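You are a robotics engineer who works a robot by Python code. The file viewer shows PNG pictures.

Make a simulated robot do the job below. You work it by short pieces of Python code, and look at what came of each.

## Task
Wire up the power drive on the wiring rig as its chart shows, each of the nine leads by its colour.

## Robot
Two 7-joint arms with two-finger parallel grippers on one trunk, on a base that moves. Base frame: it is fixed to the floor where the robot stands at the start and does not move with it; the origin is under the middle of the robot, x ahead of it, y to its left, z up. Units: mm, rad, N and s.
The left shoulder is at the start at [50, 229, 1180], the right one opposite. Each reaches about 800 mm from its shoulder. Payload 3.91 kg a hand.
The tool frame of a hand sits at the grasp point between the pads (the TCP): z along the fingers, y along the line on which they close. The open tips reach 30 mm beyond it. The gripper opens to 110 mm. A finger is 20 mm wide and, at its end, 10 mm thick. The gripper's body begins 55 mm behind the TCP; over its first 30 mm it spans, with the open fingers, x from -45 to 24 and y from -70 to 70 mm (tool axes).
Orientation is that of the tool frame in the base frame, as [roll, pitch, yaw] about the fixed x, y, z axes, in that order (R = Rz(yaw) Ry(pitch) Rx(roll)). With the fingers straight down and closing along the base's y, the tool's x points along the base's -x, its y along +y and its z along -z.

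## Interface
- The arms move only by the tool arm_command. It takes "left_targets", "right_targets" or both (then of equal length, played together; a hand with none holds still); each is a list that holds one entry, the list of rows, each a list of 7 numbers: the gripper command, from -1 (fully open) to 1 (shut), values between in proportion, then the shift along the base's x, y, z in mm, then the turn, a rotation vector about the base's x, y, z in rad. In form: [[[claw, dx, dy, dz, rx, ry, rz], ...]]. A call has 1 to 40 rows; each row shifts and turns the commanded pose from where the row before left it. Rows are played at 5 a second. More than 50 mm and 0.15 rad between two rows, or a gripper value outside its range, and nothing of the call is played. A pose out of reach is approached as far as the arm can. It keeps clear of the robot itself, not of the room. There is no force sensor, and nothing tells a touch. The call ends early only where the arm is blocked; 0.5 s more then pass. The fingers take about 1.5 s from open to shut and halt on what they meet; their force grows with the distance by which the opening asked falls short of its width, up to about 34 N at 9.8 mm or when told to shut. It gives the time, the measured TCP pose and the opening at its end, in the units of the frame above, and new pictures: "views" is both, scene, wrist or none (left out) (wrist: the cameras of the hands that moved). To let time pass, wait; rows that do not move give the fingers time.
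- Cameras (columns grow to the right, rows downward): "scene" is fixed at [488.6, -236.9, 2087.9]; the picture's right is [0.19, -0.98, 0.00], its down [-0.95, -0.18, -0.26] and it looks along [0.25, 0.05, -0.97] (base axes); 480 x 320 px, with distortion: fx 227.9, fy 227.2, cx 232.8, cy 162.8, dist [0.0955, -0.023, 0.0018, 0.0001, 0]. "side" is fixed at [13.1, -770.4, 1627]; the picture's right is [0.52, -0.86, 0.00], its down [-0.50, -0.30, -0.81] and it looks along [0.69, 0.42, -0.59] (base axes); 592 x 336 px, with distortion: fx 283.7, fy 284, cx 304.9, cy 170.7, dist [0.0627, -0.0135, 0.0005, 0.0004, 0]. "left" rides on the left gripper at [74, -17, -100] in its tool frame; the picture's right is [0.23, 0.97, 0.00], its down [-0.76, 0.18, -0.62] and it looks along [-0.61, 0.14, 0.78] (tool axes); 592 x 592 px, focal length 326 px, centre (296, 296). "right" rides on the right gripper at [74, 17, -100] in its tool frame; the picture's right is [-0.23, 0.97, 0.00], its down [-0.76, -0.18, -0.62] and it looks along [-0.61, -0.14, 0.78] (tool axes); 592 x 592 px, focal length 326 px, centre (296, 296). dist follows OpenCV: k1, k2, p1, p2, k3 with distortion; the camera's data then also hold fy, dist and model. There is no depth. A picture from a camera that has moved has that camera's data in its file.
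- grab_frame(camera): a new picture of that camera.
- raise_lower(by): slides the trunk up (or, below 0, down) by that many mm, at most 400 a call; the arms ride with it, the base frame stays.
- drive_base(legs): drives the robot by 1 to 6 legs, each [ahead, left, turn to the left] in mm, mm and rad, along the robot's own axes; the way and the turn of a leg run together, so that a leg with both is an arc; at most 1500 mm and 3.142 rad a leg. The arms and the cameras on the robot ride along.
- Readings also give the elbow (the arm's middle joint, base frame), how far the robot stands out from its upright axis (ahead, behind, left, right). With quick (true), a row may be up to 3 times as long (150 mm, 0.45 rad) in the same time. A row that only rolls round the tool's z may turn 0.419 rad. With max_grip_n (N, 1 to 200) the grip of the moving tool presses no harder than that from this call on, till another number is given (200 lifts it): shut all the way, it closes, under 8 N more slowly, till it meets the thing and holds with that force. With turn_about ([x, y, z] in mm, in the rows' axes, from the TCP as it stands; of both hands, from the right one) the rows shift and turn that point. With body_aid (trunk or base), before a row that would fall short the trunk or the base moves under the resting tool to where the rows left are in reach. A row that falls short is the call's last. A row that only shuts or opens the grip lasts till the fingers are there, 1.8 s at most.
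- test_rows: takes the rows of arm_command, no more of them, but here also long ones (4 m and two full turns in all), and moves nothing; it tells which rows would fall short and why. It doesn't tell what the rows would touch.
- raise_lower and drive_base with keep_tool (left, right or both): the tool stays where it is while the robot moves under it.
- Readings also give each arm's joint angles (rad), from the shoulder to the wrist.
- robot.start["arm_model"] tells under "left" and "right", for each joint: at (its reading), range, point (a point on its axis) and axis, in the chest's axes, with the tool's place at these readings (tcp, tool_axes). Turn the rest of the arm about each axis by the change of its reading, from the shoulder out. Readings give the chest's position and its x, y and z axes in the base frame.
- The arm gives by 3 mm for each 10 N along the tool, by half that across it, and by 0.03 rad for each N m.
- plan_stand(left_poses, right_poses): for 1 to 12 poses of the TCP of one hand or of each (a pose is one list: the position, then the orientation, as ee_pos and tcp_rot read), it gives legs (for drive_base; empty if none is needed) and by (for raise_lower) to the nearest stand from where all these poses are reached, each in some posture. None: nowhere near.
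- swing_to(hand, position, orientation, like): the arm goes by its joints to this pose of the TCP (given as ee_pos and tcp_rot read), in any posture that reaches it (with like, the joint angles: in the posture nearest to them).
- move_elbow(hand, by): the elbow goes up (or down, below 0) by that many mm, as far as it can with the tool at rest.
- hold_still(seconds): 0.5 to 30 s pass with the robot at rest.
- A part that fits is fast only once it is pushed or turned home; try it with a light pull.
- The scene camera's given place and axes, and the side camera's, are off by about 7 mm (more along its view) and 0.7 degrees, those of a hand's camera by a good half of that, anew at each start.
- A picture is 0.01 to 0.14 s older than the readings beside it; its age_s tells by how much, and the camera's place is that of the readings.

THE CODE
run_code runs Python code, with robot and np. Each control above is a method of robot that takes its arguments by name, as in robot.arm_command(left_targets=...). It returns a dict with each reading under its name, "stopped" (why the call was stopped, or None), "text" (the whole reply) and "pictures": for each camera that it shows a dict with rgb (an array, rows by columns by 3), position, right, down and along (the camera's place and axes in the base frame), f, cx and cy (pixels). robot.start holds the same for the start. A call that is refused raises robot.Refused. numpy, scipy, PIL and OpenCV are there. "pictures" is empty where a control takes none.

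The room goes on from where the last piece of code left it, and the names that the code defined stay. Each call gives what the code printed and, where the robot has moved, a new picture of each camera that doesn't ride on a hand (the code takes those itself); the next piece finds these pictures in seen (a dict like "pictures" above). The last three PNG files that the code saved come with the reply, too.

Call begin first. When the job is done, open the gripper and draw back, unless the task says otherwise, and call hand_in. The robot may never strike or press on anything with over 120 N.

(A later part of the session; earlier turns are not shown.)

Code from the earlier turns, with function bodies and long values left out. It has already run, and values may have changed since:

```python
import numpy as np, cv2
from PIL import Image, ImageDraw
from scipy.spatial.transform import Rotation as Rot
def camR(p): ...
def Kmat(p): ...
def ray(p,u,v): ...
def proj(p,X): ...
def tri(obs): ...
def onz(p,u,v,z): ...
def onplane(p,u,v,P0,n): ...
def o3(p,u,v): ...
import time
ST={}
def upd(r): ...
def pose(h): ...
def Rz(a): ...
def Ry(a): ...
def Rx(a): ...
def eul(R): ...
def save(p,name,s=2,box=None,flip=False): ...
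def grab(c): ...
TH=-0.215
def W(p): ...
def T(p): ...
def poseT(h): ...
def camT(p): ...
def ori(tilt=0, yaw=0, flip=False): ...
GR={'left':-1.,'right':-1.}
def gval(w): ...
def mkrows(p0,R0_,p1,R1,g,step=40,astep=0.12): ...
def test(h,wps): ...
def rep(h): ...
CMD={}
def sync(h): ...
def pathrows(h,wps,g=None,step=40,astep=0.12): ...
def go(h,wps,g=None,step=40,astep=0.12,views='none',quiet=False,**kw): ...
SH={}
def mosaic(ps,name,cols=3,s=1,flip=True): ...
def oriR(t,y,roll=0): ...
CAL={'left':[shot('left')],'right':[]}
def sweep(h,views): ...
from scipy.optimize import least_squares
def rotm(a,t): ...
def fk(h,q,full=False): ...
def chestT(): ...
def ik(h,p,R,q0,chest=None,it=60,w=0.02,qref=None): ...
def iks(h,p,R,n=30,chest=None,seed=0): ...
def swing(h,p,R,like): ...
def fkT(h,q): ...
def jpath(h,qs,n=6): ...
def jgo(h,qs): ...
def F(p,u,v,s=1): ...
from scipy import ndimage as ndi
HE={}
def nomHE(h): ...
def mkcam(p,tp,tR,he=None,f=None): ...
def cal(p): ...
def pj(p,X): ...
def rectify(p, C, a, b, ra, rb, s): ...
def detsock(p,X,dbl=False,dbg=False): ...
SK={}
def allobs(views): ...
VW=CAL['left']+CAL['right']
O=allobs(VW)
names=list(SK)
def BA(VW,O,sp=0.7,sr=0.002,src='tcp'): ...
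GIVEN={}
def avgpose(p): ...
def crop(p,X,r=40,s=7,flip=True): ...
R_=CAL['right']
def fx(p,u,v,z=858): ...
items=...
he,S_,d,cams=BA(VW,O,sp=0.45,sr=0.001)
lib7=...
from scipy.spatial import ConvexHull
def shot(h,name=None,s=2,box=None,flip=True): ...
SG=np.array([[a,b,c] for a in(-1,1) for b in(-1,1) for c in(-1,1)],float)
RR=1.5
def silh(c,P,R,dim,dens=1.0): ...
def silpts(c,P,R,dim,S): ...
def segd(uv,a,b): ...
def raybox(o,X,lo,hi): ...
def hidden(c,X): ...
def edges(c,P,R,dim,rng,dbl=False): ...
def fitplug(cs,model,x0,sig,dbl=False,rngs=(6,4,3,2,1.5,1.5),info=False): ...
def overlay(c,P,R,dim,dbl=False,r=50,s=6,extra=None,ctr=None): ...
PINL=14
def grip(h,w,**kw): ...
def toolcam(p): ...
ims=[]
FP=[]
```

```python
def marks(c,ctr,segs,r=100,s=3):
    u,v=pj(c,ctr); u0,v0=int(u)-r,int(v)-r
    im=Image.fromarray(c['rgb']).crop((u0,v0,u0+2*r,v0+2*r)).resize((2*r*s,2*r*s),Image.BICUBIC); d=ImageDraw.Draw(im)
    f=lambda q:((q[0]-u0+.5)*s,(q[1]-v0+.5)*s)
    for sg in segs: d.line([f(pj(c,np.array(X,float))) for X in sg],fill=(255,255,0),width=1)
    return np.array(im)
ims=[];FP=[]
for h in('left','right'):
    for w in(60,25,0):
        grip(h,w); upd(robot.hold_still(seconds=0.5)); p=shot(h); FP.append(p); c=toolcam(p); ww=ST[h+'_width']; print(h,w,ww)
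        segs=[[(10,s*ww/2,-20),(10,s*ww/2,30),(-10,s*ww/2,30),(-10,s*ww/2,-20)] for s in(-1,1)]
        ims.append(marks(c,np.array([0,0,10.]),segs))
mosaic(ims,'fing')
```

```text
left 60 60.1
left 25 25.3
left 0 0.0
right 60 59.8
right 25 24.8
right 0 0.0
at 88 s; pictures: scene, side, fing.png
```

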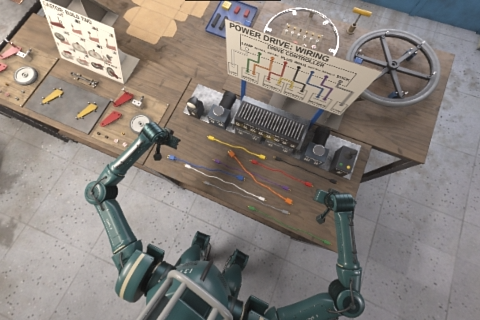

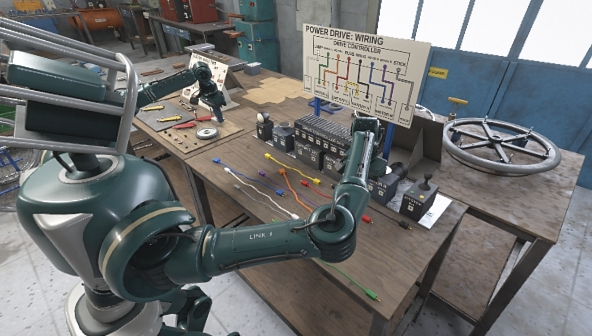

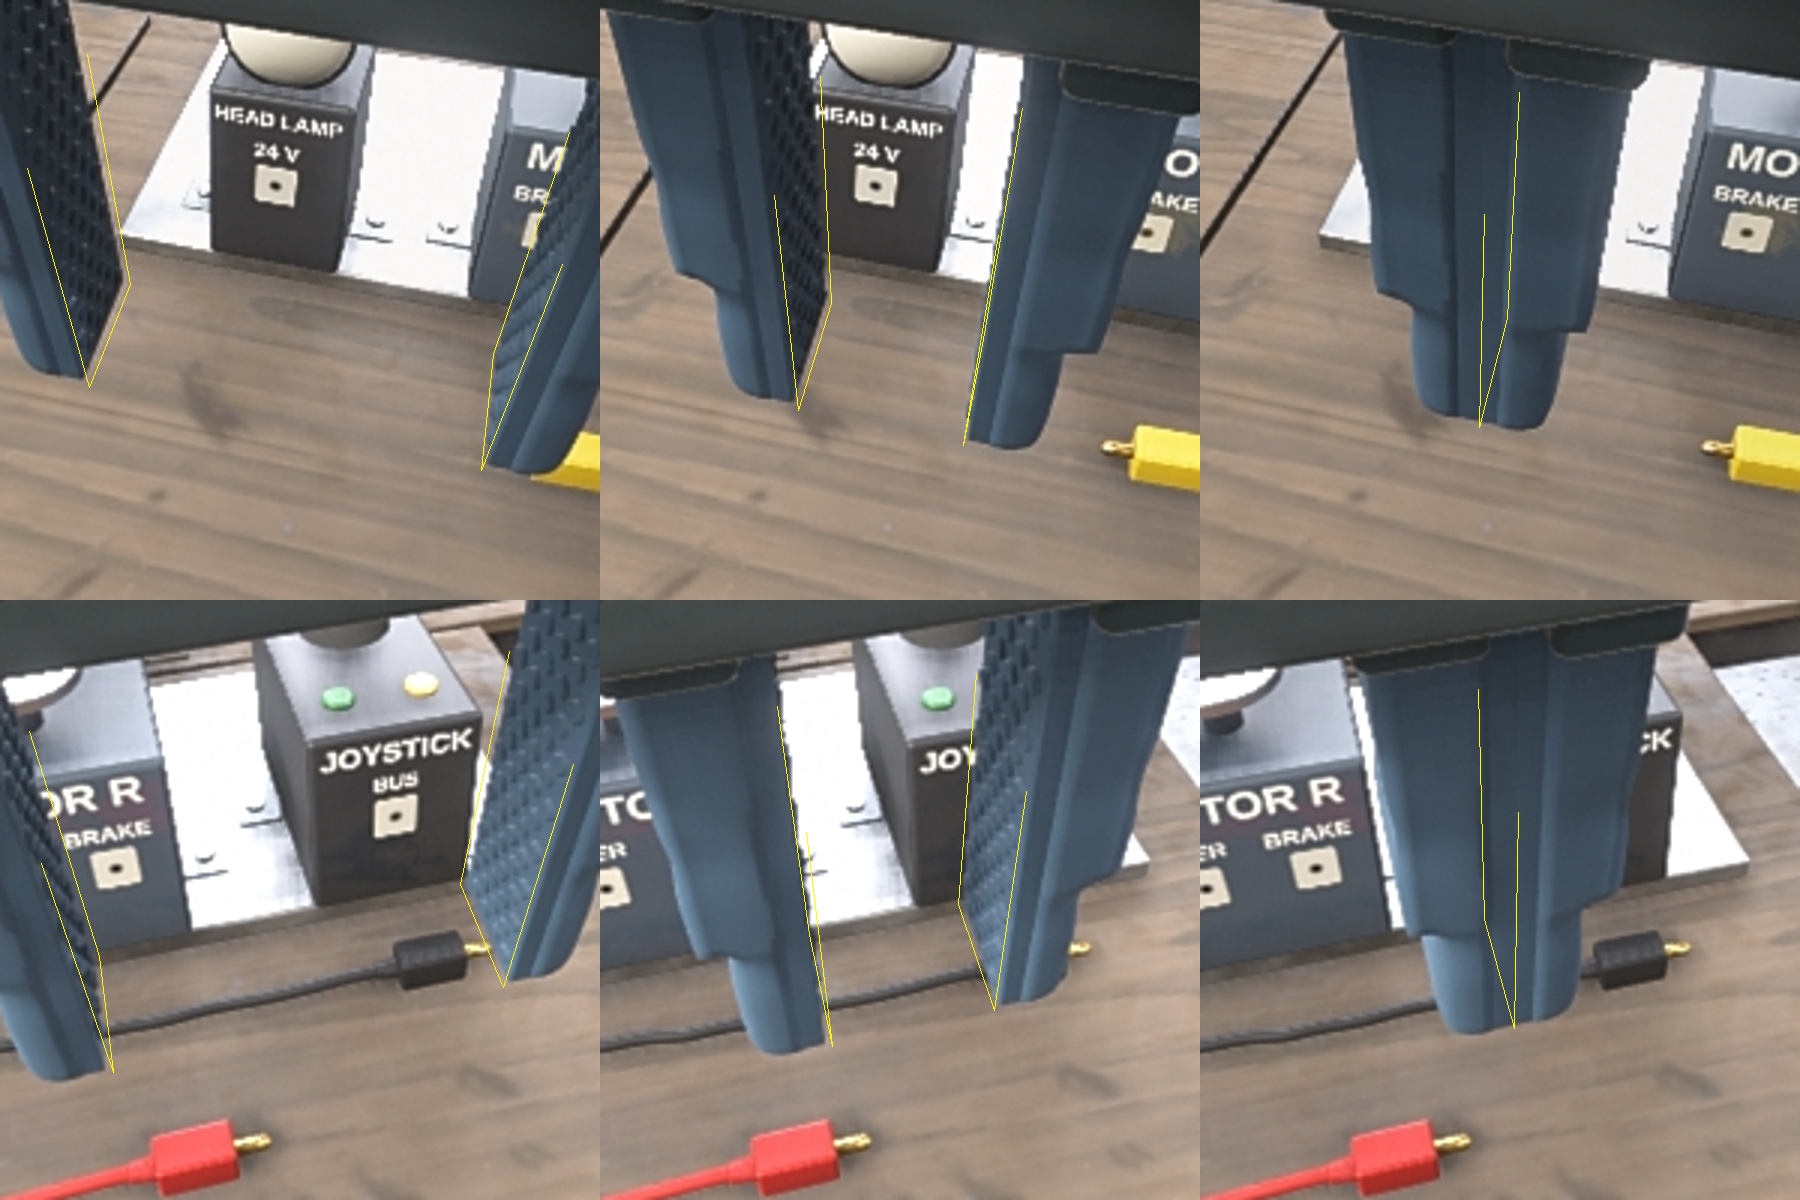

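```python
grip('left',110);grip('right',110)
s=grab('scene'); save(s,'sc',s=6,box=(120,160,340,320))
for z in(400,500,600,700): print(z,T(onz(s,240,252,z)),T(onz(s,200,234,z)))
save(robot.start['pictures']['side'],'sd',s=5,box=(0,200,300,336))
print(ST['stands out'])
```

```text
400 [-241.7  -155.96  400.  ] [-245.1   146.23  400.  ]
500 [-232.75 -148.92  500.  ] [-235.94  135.37  500.  ]
600 [-223.79 -141.87  600.  ] [-226.79  124.51  600.  ]
700 [-214.84 -134.83  700.  ] [-217.63  113.65  700.  ]
[608.0, 295.0, 541.0, 502.0]
at 92 s; pictures: scene, side, sc.png, sd.png
```

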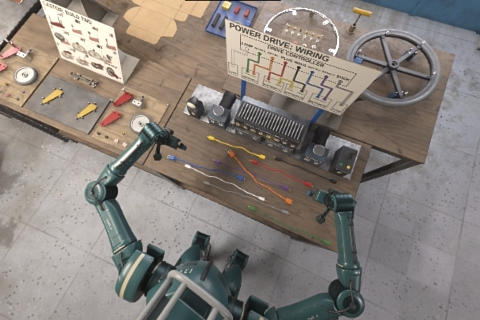

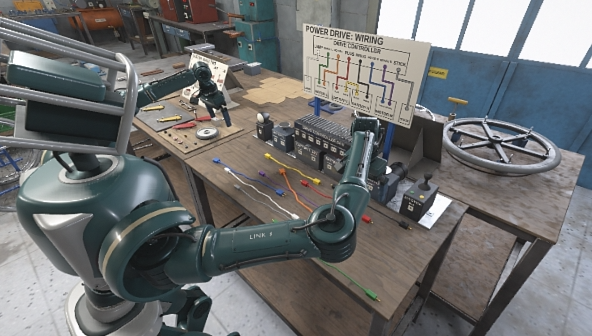

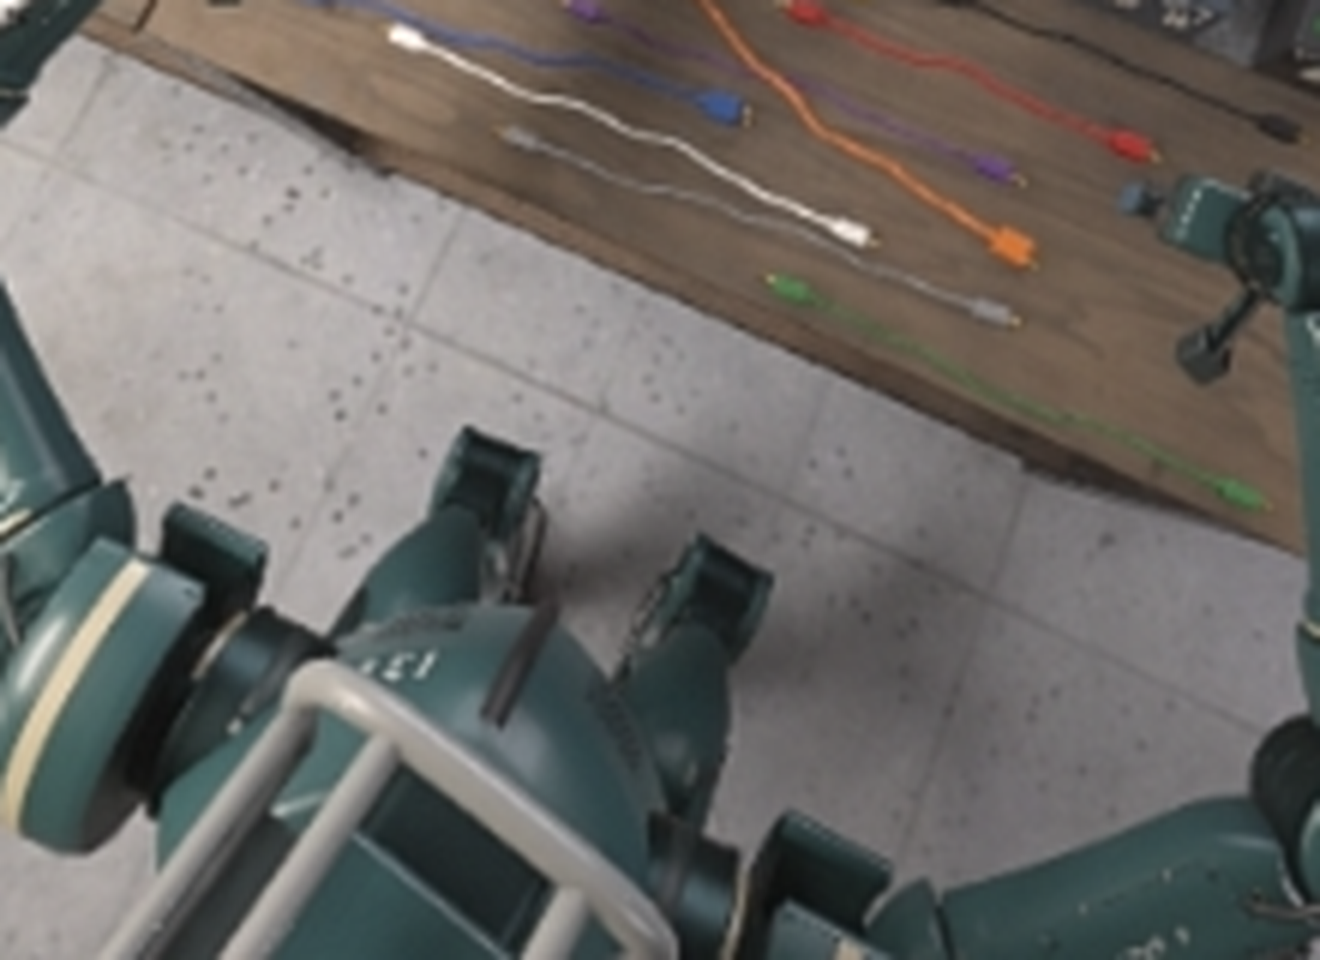

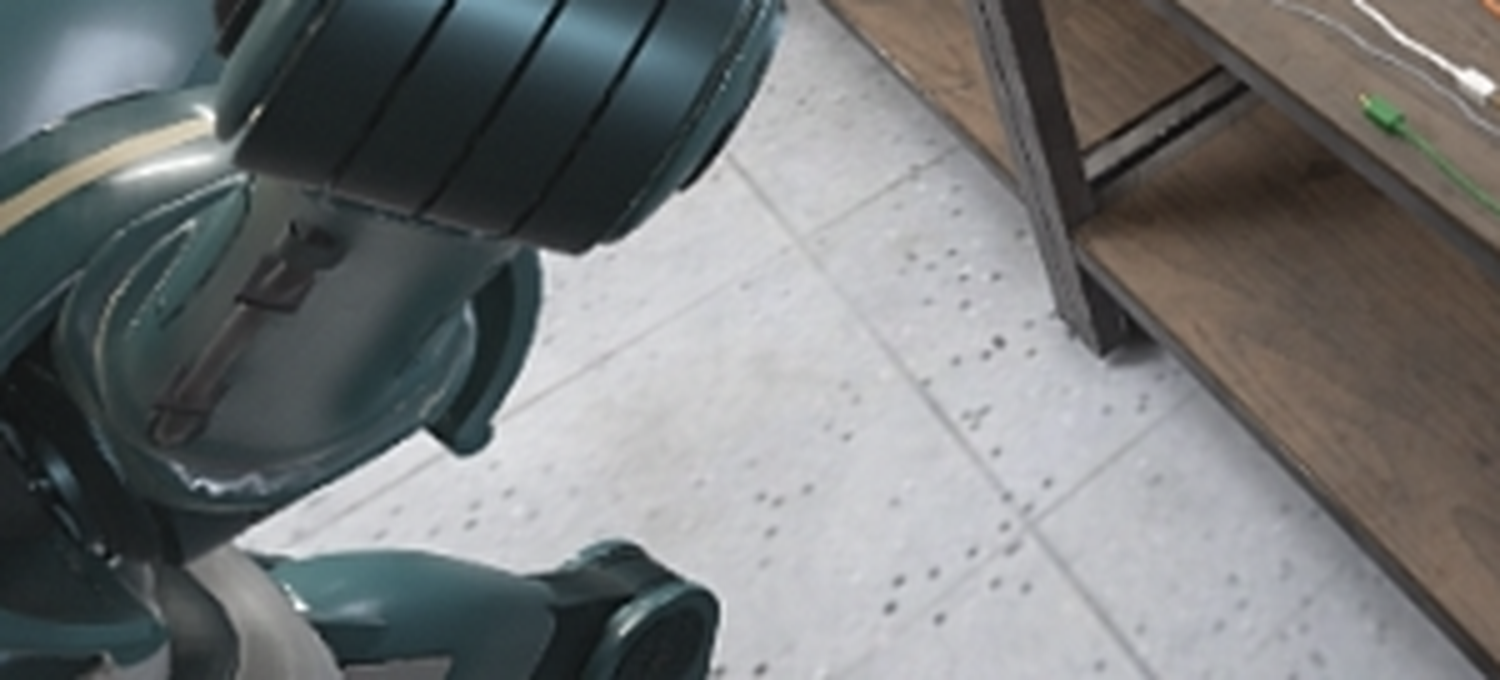

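```python
go('right',[((0,-330,1160),ori(15,0))]); go('left',[((0,330,1160),ori(15,0))])
def baseT():
    x,y,a=ST['robot x, y, heading']; return T([x,y,0])[:2],a-TH
def drive(u,v,**kw):
    b,a=baseT(); d=Rz(a).T@np.array([u-b[0],v-b[1],0])
    r=upd(robot.drive_base(legs=[[float(d[0]),float(d[1]),0.0]],**kw)); sync('left');sync('right'); print('base',baseT(),ST['time_s'])
def trunk(by,**kw):
    r=upd(robot.raise_lower(by=by,**kw)); sync('left');sync('right'); print('chest',chestT()[0])
drive(-290,0); trunk(-40); rep('left');rep('right')
```

```text
STOPPED: stopped in leg 1: the robot was blocked (the scanner: something stands in the base's way); the commanded pose is now the measured one
base (array([-299.59,   -2.37]), -0.008000000000000007) 100.1
chest [-302.92   -0.74 1143.5 ]
left T [ 118.71  330.54 1120.3 ] z [ 0.26  0.   -0.97] y [0. 1. 0.] w 109.9 q [ 1.8   1.22 -1.29  1.96  1.65 -1.81  0.75] elb [-130.  513. 1180.]
right T [ 119.97 -330.   1119.6 ] z [ 0.25 -0.   -0.97] y [-0.  1. -0.] w 110.1 q [ 1.88  1.21 -1.39  1.95  1.67 -1.78  0.74] elb [-135. -513. 1184.]
at 101 s; pictures: scene, side
```

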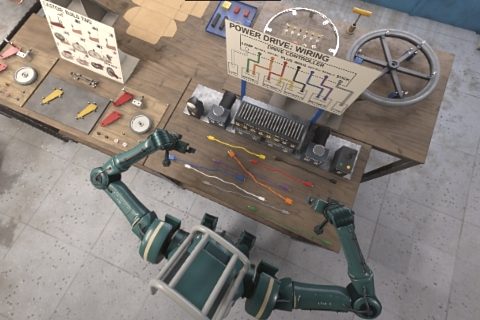

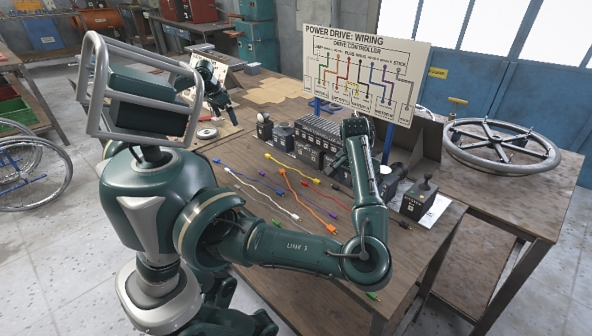

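```python
SV=[]
def look(h,p,R):
    t=test(h,[(p,R)])['text']
    if 'every row' not in t: print('skip',p,t[:200]); return None
    go(h,[(p,R)]); upd(robot.hold_still(seconds=0.5)); s=shot(h); return s
for h,p,R in(('right',(190,-380,1100),ori(-5,10)),('right',(190,-120,1100),ori(-5,10)),('right',(100,-350,1120),ori(10,0)),('left',(190,280,1100),ori(-5,-10)),('left',(190,80,1100),ori(-5,-10)),('left',(100,350,1120),ori(10,0))):
    s=look(h,p,R)
    if s: SV.append(s)
def ortho(ps,name,u0=-20,u1=380,v0=-560,v1=560,s=1.6,z=858,grid=True):
    us=np.arange(u1,u0,-1/s); vs=np.arange(v1,v0,-1/s); X=np.stack(list(np.meshgrid(us,vs,indexing='ij'))+[np.full((len(us),len(vs)),z*1.)],-1)
    out=np.zeros(X.shape,np.uint8); best=np.full(X.shape[:2],1e9)
    for p in ps:
        c=p['cam']; uv=pj(c,X).astype(np.float32); dep=(X-c['position'])@c['along']; D_=np.linalg.norm(X-c['position'],axis=2)
        t,Rh=HE[c['hand']]; tR=camR(c)@Rh.T; tp=c['position']-tR@t; Xt=(X.reshape(-1,3)-tp)@tR; w=c['width']/2
        m=raybox(t,Xt,np.array([-45,-76,-140]),np.array([25,76,-52.]))
        for sg in(1,-1):
            y=sorted([sg*(w-1),sg*(w+20)]); m|=raybox(t,Xt,np.array([-13,y[0],-56]),np.array([13,y[1],32]))
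        ok=(dep>20)&(uv.min(2)>1)&(uv.max(2)<590)&~m.reshape(dep.shape)&(D_<best)
        im=cv2.remap(c['rgb'],uv[...,0],uv[...,1],cv2.INTER_CUBIC); out[ok]=im[ok]; best[ok]=D_[ok]
    im=Image.fromarray(out); d=ImageDraw.Draw(im)
    for u in range(int(np.ceil(u0/50))*50,u1,50):
        d.text((2,(u1-u)*s-5),str(u),fill=(255,255,0))
        for v in range(int(np.ceil(v0/50))*50,v1,50):
            x,y=(v1-v)*s,(u1-u)*s; d.line((x-3,y,x+3,y),fill=(0,255,255)); d.line((x,y-3,x,y+3),fill=(0,255,255))
    for v in range(int(np.ceil(v0/50))*50,v1,50): d.text(((v1-v)*s-10,2),str(v),fill=(255,255,0))
    im.save(name+'.png'); return out
_=ortho(SV,'ortho')
```

```text
at 114 s; pictures: scene, side, ortho.png
```

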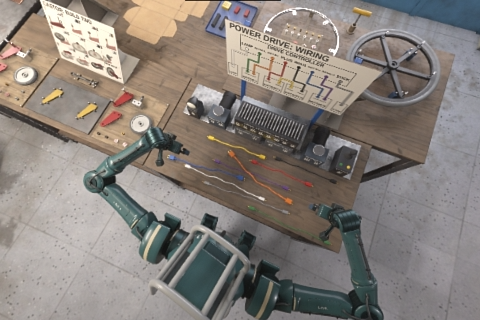

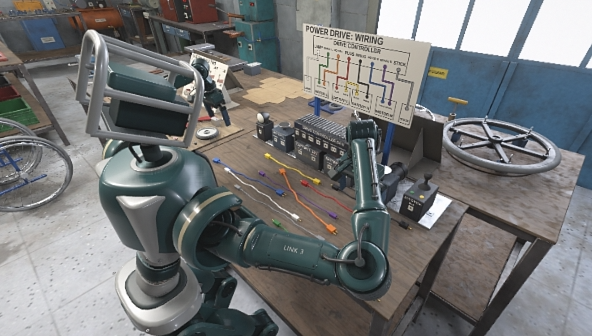

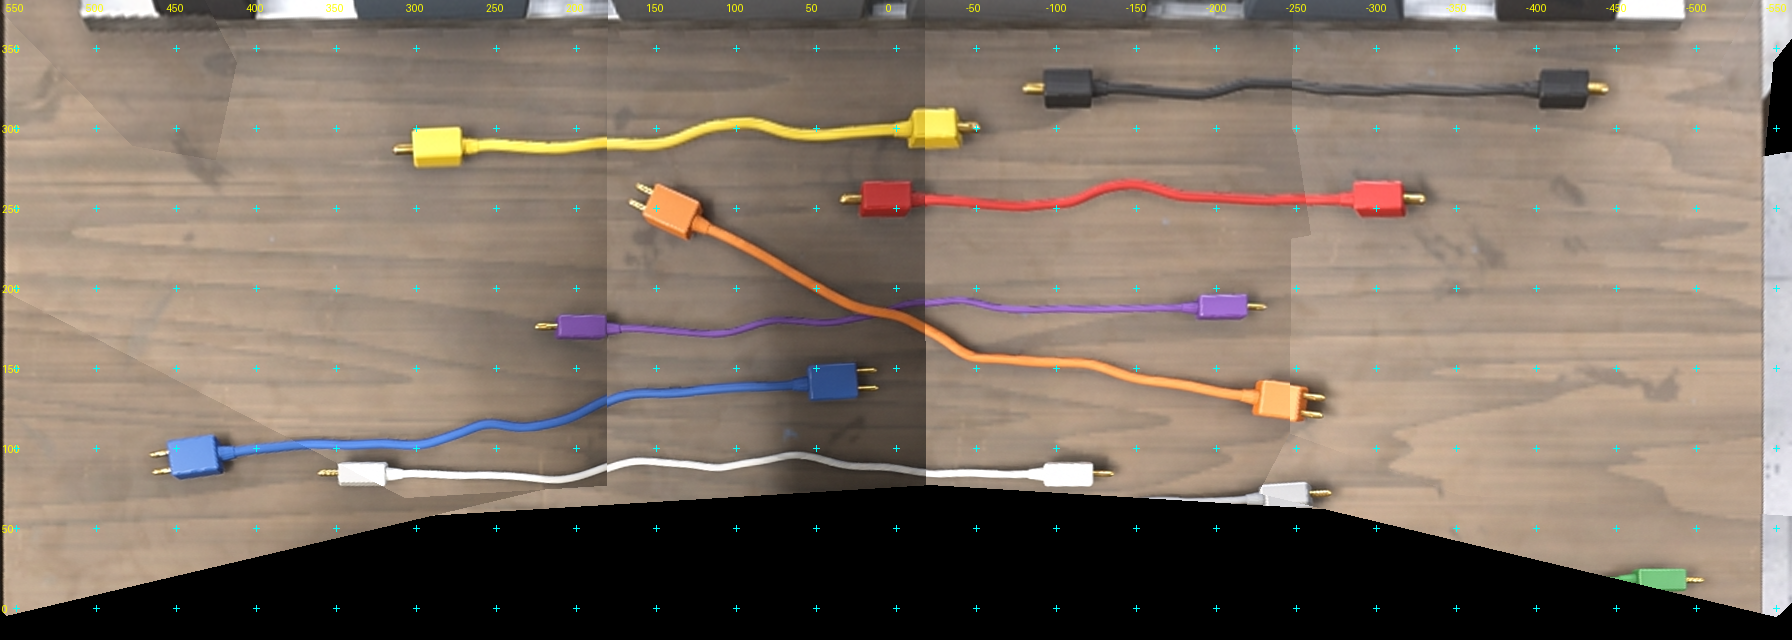

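```python
wl=[((120,150,1080),ori(0,0))]; print(test('left',wl)['text']); go('left',wl); grip('left',26)
wr=[((100,-250,1180),ori(30,45)),((120,-100,1200),ori(55,90))]; print(test('right',wr)['text'])
go('right',wr); upd(robot.hold_still(seconds=0.5)); p=shot('right'); rep('right')
def handsegs(tp,tR):
    S=[]
    def box(lo,hi):
        V=np.array([[(lo,hi)[a][0],(lo,hi)[b][1],(lo,hi)[c][2]] for a in(0,1) for b in(0,1) for c in(0,1)],float)
        for i in range(8):
            for k in(1,2,4):
                if not i&k: S.append([tp+tR@V[i],tp+tR@V[i|k]])
    box((-45,-70,-85),(24,70,-55)); box((70,-21,-104),(78,-13,-96))
    return S
tp,tR=poseT('left'); Image.fromarray(marks(p['cam'],tp+[0,0,80],handsegs(tp,tR),r=220,s=3)).rotate(180).save('hand1.png')
wl=[((120,150,1080),ori(0,-90))]; print(test('left',wl)['text'])
```

```text
every row is in reach
  go err [ 1.  -2.9 -1. ] [3.59 0.01 5.41]
every row is in reach
right T [ 121.43 -100.92 1200.1 ] z [-0.    0.82 -0.57] y [-1.   -0.01 -0.  ] w 110.1 q [ 1.71  0.91 -1.22  1.8   2.32 -1.2  -0.61] elb [ -53. -467. 1182.]
every row is in reach
at 121 s; pictures: scene, side, hand1.png
```

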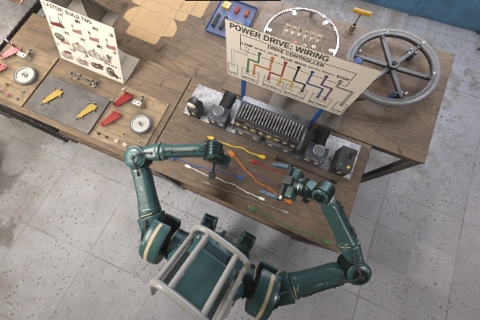

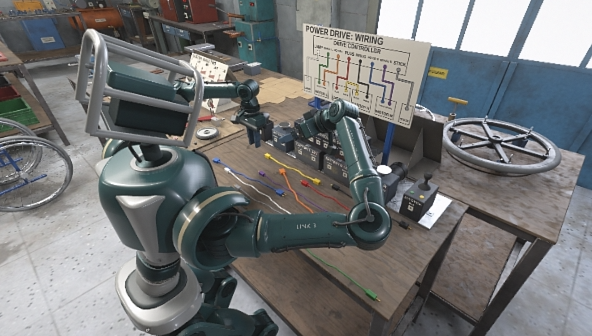

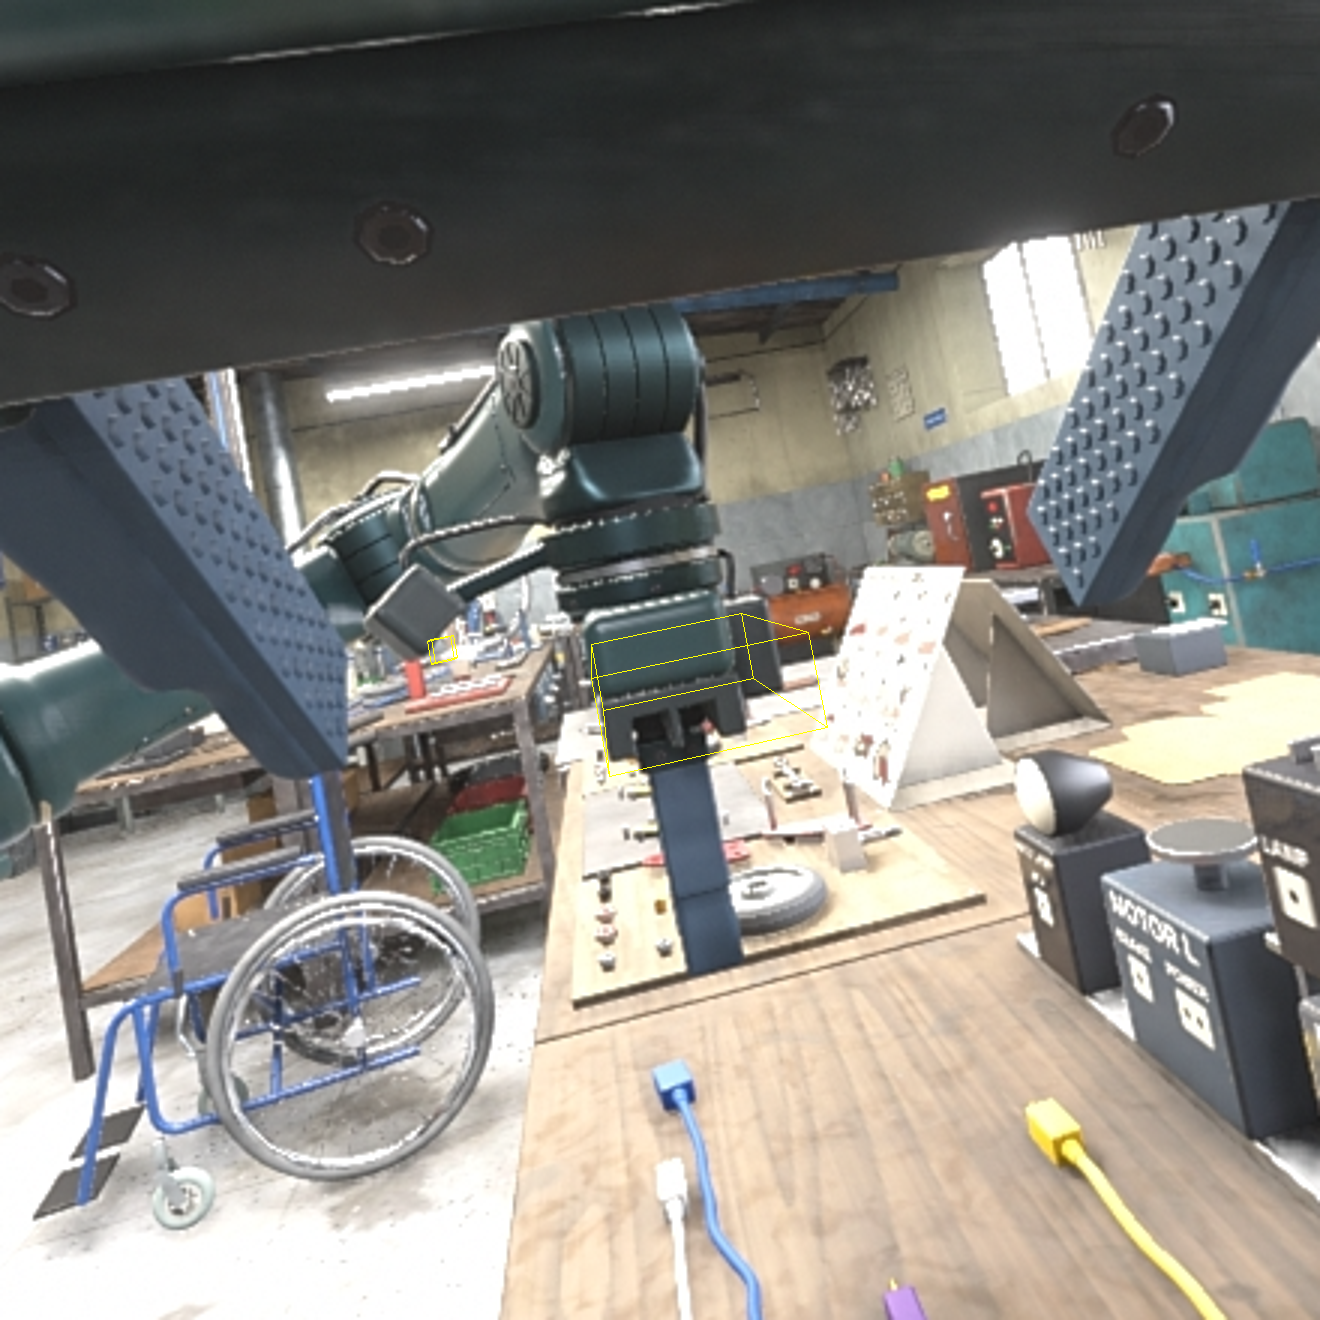

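```python
go('left',wl); upd(robot.hold_still(seconds=0.5)); p=shot('right'); rep('left')
tp,tR=poseT('left'); Image.fromarray(marks(p['cam'],tp+[0,0,80],handsegs(tp,tR),r=170,s=3)).rotate(180).save('hand2.png')
```

```text
left T [ 119.91  148.81 1080.1 ] z [-0. -0. -1.] y [ 1.  0. -0.] w 25.6 q [ 1.78  0.71 -1.44  1.85  1.81 -1.78 -0.38] elb [ -10.  411. 1200.]
at 125 s; pictures: scene, side, hand2.png
```

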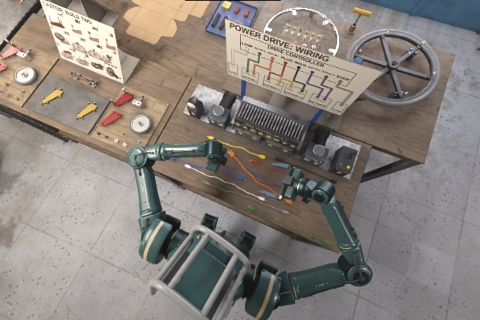

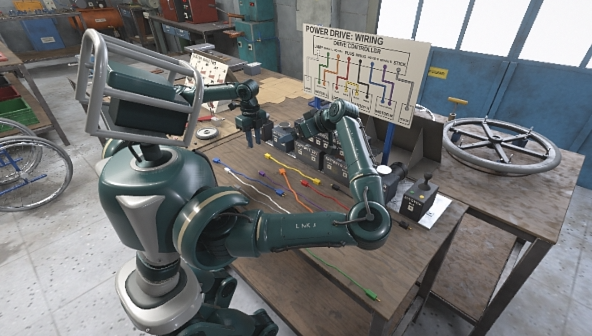

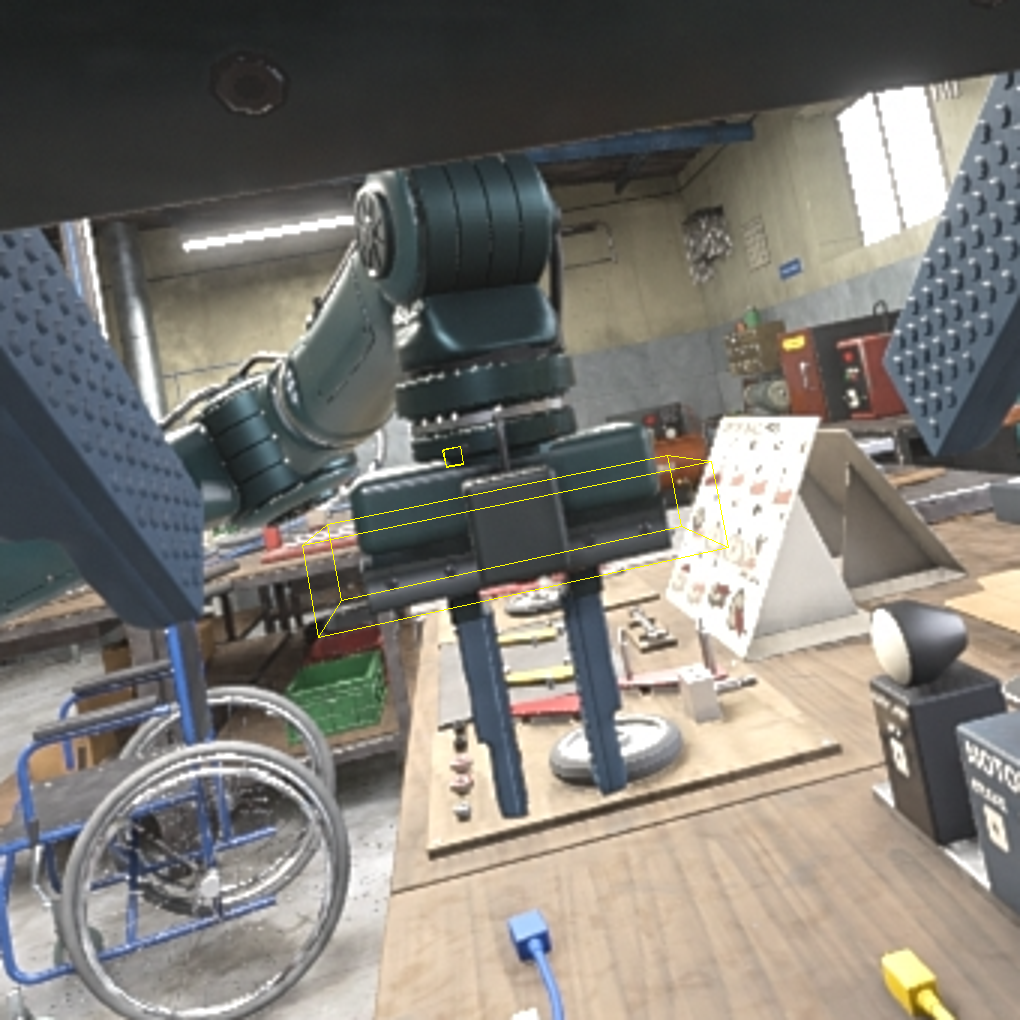

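```python
go('right',[((100,-250,1180),ori(30,45)),((80,-350,1120),ori(20,0))]); go('left',[((120,250,1080),ori(20,-20))])
lib8=r'''
def selfmask(c,X,pad=1.5):
    t,Rh=HE[c['hand']]; tR=camR(c)@Rh.T; tp=c['position']-tR@t; Xt=(X.reshape(-1,3)-tp)@tR; w=c['width']/2
    m=raybox(t,Xt,np.array([-45,-76,-140]),np.array([26,76,-50.]))
    for sg in(1,-1):
        y=sorted([sg*(w-pad),sg*(w+11+pad)]); m|=raybox(t,Xt,np.array([-10-pad,y[0],-56]),np.array([10+pad,y[1],30+pad]))
        y=sorted([sg*(w-pad),sg*(w+17+pad)]); m|=raybox(t,Xt,np.array([-12-pad,y[0],-56]),np.array([12+pad,y[1],12+pad]))
    return m.reshape(X.shape[:-1])
PS=4; PV0=480; PZ0=1060
def panelgrid(u,v0=PV0,v1=-470,z0=PZ0,z1=865):
    vs=v0-np.arange(int((v0-v1)*PS))/PS; zs=z0-np.arange(int((z0-z1)*PS))/PS
    X=np.zeros((len(zs),len(vs),3)); X[...,0]=u; X[...,1]=vs[None]; X[...,2]=zs[:,None]; return X
def panelview(c,X):
    uv=pj(c,X).astype(np.float32); dep=(X-c['position'])@c['along']
    ok=(dep>30)&(uv.min(2)>2)&(uv.max(2)<589)&~selfmask(c,X)
    g=cv2.remap(cv2.cvtColor(c['rgb'],cv2.COLOR_RGB2GRAY).astype(np.float32),uv[...,0],uv[...,1],cv2.INTER_CUBIC)
    d=X-c['position']; D_=np.linalg.norm(d,axis=2); res=c['f']/D_*d[...,0]/D_
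    return g,ok,res
'''
open('lib8.py','w').write(lib8); exec(lib8)
def bp(g): return cv2.GaussianBlur(g,(0,0),2)-cv2.GaussianBlur(g,(0,0),8)
for (v0,v1,z0,z1) in((130,-110,1048,1032),(160,30,952,937),(-20,-140,952,937),(325,240,952,937),(-220,-310,952,937)):
    sc=[]
    us=np.arange(361.5,365.1,.5)
    for u in us:
        X=panelgrid(u,v0,v1,z0,z1); G=[]
        for p in VW:
            g,ok,res=panelview(p['cam'],X); ok=ndi.binary_erosion(ok,iterations=8,border_value=1)&(res>.7)
            if ok.mean()>.3: b=bp(g); b/=b[ok].std(); G.append(np.where(ok,b,np.nan))
        G=np.array(G); n=(~np.isnan(G)).sum(0); sc.append(np.nanmean(np.nanvar(G[:,n>1],0)))
    print(v0,v1,len(G),np.array(sc).round(3)*100,us[np.argmin(sc)])
```

```text
go err [-2.26  1.05  3.6 ] [-0.55 -3.93  1.2 ]
130 -110 5 [ 3.9  1.7  1.   1.9  4.3  8.  12.6 17.7] 362.5
160 30 12 [ 9.9  4.1  1.7  3.2  8.2 15.5 24.2 33.4] 362.5
-20 -140 15 [12.2  4.1  1.3  4.2 11.8 22.1 33.5 44.6] 362.5
325 240 5 [ 7.1  3.   1.3  2.5  6.2 11.9 18.7 25.9] 362.5
-220 -310 8 [18.   7.2  1.7  3.2 11.3 23.5 36.7 48.6] 362.5
at 131 s; pictures: scene, side
```

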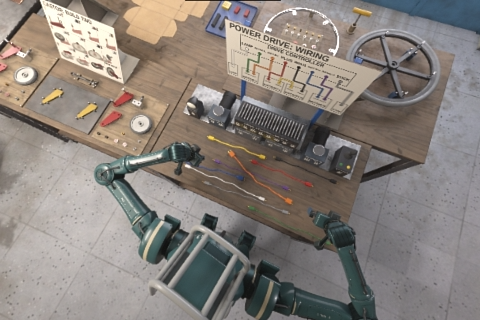

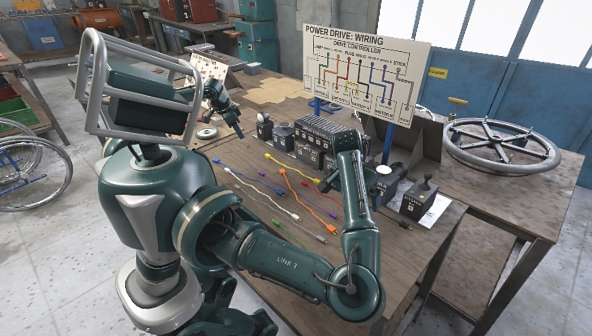

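```python
PU=362.5
XG=panelgrid(PU); acc=np.zeros(XG.shape[:2]); wsum=np.zeros(XG.shape[:2])
for p in VW:
    g,ok,res=panelview(p['cam'],XG); w=cv2.GaussianBlur(ndi.binary_erosion(ok,iterations=12,border_value=1).astype(np.float32),(0,0),4)*ok*np.clip(res,0,3)**6
    acc+=w*g; wsum+=w
REF=(acc/np.maximum(wsum,1e-9)).astype(np.float32)
lib9=r'''
FACES=[(173,-155,985,1052),(166,28,880,955),(-10,-148,880,955),(328,240,880,956),(-222,-311,880,956),(453,405,880,956),(-382,-441,880,956)]
def mkpatches():
    g=cv2.GaussianBlur(REF,(0,0),1.5); gy,gx=np.gradient(g); k=(40,40)
    a,b,c=cv2.blur(gx*gx,k),cv2.blur(gx*gy,k),cv2.blur(gy*gy,k); lam=(a+c)/2-np.sqrt(((a-c)/2)**2+b*b); out=[]
    for v0,v1,z0,z1 in FACES:
        for v in np.arange(v0-6,v1+5.9,-5.):
            for z in np.arange(z0+6,z1-5.9,4.):
                i,j=int((PZ0-z)*PS),int((PV0-v)*PS)
                if lam[i,j]>12: out.append((i,j))
    return np.array(out)
def locate(p,dbg=False,rng=4.0):
    c0=cal(p); c=c0; PX=np.c_[np.full(len(PAT),PU),PV0-PAT[:,1]/PS,PZ0-PAT[:,0]/PS]; tp,tR=p['tcp']; x=np.zeros(6)
    gray=cv2.cvtColor(p['rgb'],cv2.COLOR_RGB2GRAY).astype(np.float32); hs=22
    for it,rg in enumerate((int(rng*PS),4)):
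        uv=pj(c,PX); d=PX-c['position']; D_=np.linalg.norm(d,axis=1); res=c['f']/D_*d[:,0]/D_
        ok=((d@c['along'])>30)&(uv.min(1)>10)&(uv.max(1)<581)&(res>.65)
        for dv,dz in((5,5),(5,-5),(-5,5),(-5,-5)): ok&=~selfmask(c,PX+[0,dv,dz],.5)
        ob=[]; o=np.arange(-hs-rg,hs+rg+1)/PS
        for k in np.nonzero(ok)[0]:
            i,j=PAT[k]; X=np.zeros((len(o),len(o),3))+PX[k]; X[...,1]-=o[None]; X[...,2]-=o[:,None]; q=pj(c,X).astype(np.float32)
            g=cv2.GaussianBlur(cv2.remap(gray,q[...,0],q[...,1],cv2.INTER_CUBIC),(0,0),1.6)
            m=cv2.matchTemplate(g,REFB[i-hs:i+hs+1,j-hs:j+hs+1],cv2.TM_CCOEFF_NORMED); a,b=np.unravel_index(m.argmax(),m.shape)
            if m[a,b]<.94 or min(a,b)==0 or max(a,b)==2*rg: continue
            da=.5*(m[a-1,b]-m[a+1,b])/(m[a-1,b]-2*m[a,b]+m[a+1,b]); db=.5*(m[a,b-1]-m[a,b+1])/(m[a,b-1]-2*m[a,b]+m[a,b+1])
            ob.append((k,pj(c,PX[k]+[0,-(b+db-rg)/PS,-(a+da-rg)/PS])))
        if len(ob)<4: p['loc']=None; p['cam']=c0; return dict(n=len(ob))
        K=[k for k,_ in ob]; U=np.array([u for _,u in ob]); wgt=min(1,np.sqrt(30/len(K)))
        mk=lambda x: mkcam(p,tp+x[:3],Rot.from_rotvec(x[3:]/1000).as_matrix()@tR)
        def res_(x):
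            r=(pj(mk(x),PX[K])-U).ravel()/.15; r=np.sign(r)*np.sqrt(2*np.log1p(r*r/2))*wgt
            return np.r_[r,x[:3]/.8,x[3:]/1.5]
        if it==0: x=least_squares(lambda x:np.r_[(pj(mk(x),PX[K])-U).ravel()/.3,x[:3]/.8,x[3:]/1.5],x,loss='soft_l1').x
        s=least_squares(res_,x); x=s.x; c=mk(x)
    r=np.linalg.norm(pj(c,PX[K])-U,axis=1); p['cam']=c; p['loc']=(tp+x[:3],Rot.from_rotvec(x[3:]/1000).as_matrix()@tR)
    return dict(n=len(K),med=round(float(np.median(r)),2),x=x.round(2),sd=np.sqrt(np.diag(np.linalg.inv(s.jac.T@s.jac)))[:3].round(2))
'''
open('lib9.py','w').write(lib9); exec(lib9)
PAT=mkpatches(); REFB=cv2.GaussianBlur(REF,(0,0),1.0); print(len(PAT))
im=Image.fromarray(np.clip(REF,0,255).astype(np.uint8)).convert('RGB'); d=ImageDraw.Draw(im)
for i,j in PAT: d.ellipse((j-2,i-2,j+2,i+2),fill=(255,0,0))
for v0,v1,z0,z1 in FACES: d.rectangle(((PV0-v0)*PS,(PZ0-z1)*PS,(PV0-v1)*PS,(PZ0-z0)*PS),outline=(0,255,0))
M=Image.new('RGB',(1900,1560)); M.paste(im.crop((0,0,1900,780)),(0,0)); M.paste(im.crop((1900,0,3800,780)),(0,780)); M.save('ref.png')
for p in VW[1::4]:
    q=dict(p); t=time.time(); inf=locate(q); print(inf,q['cam']['position']-p['cam']['position'],round(time.time()-t,1))
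```

```text
1177
{'n': 634, 'med': 0.04, 'x': array([ 0.05, -0.69,  0.01, -0.66, -0.2 , -1.16]), 'sd': array([0.11, 0.08, 0.12])} [0.03 0.07 0.06] 0.6
{'n': 275, 'med': 0.05, 'x': array([ 0.15, -0.38,  0.42, -0.41, -0.28,  0.25]), 'sd': array([0.15, 0.16, 0.19])} [ 0.03  0.03 -0.06] 0.3
{'n': 410, 'med': 0.06, 'x': array([-0.68,  0.02,  0.74,  0.14,  0.41,  0.22]), 'sd': array([0.17, 0.18, 0.18])} [0.11 0.06 0.08] 0.4
{'n': 225, 'med': 0.04, 'x': array([ 0.11, -0.06, -0.06,  0.03, -0.32,  0.7 ]), 'sd': array([0.18, 0.19, 0.19])} [-0.07 -0.2  -0.06] 0.2
{'n': 354, 'med': 0.07, 'x': array([ 0.18,  0.86,  0.17, -0.14,  0.59,  0.45]), 'sd': array([0.12, 0.17, 0.16])} [0.24 0.04 0.05] 0.4
at 131 s; pictures: ref.png
```

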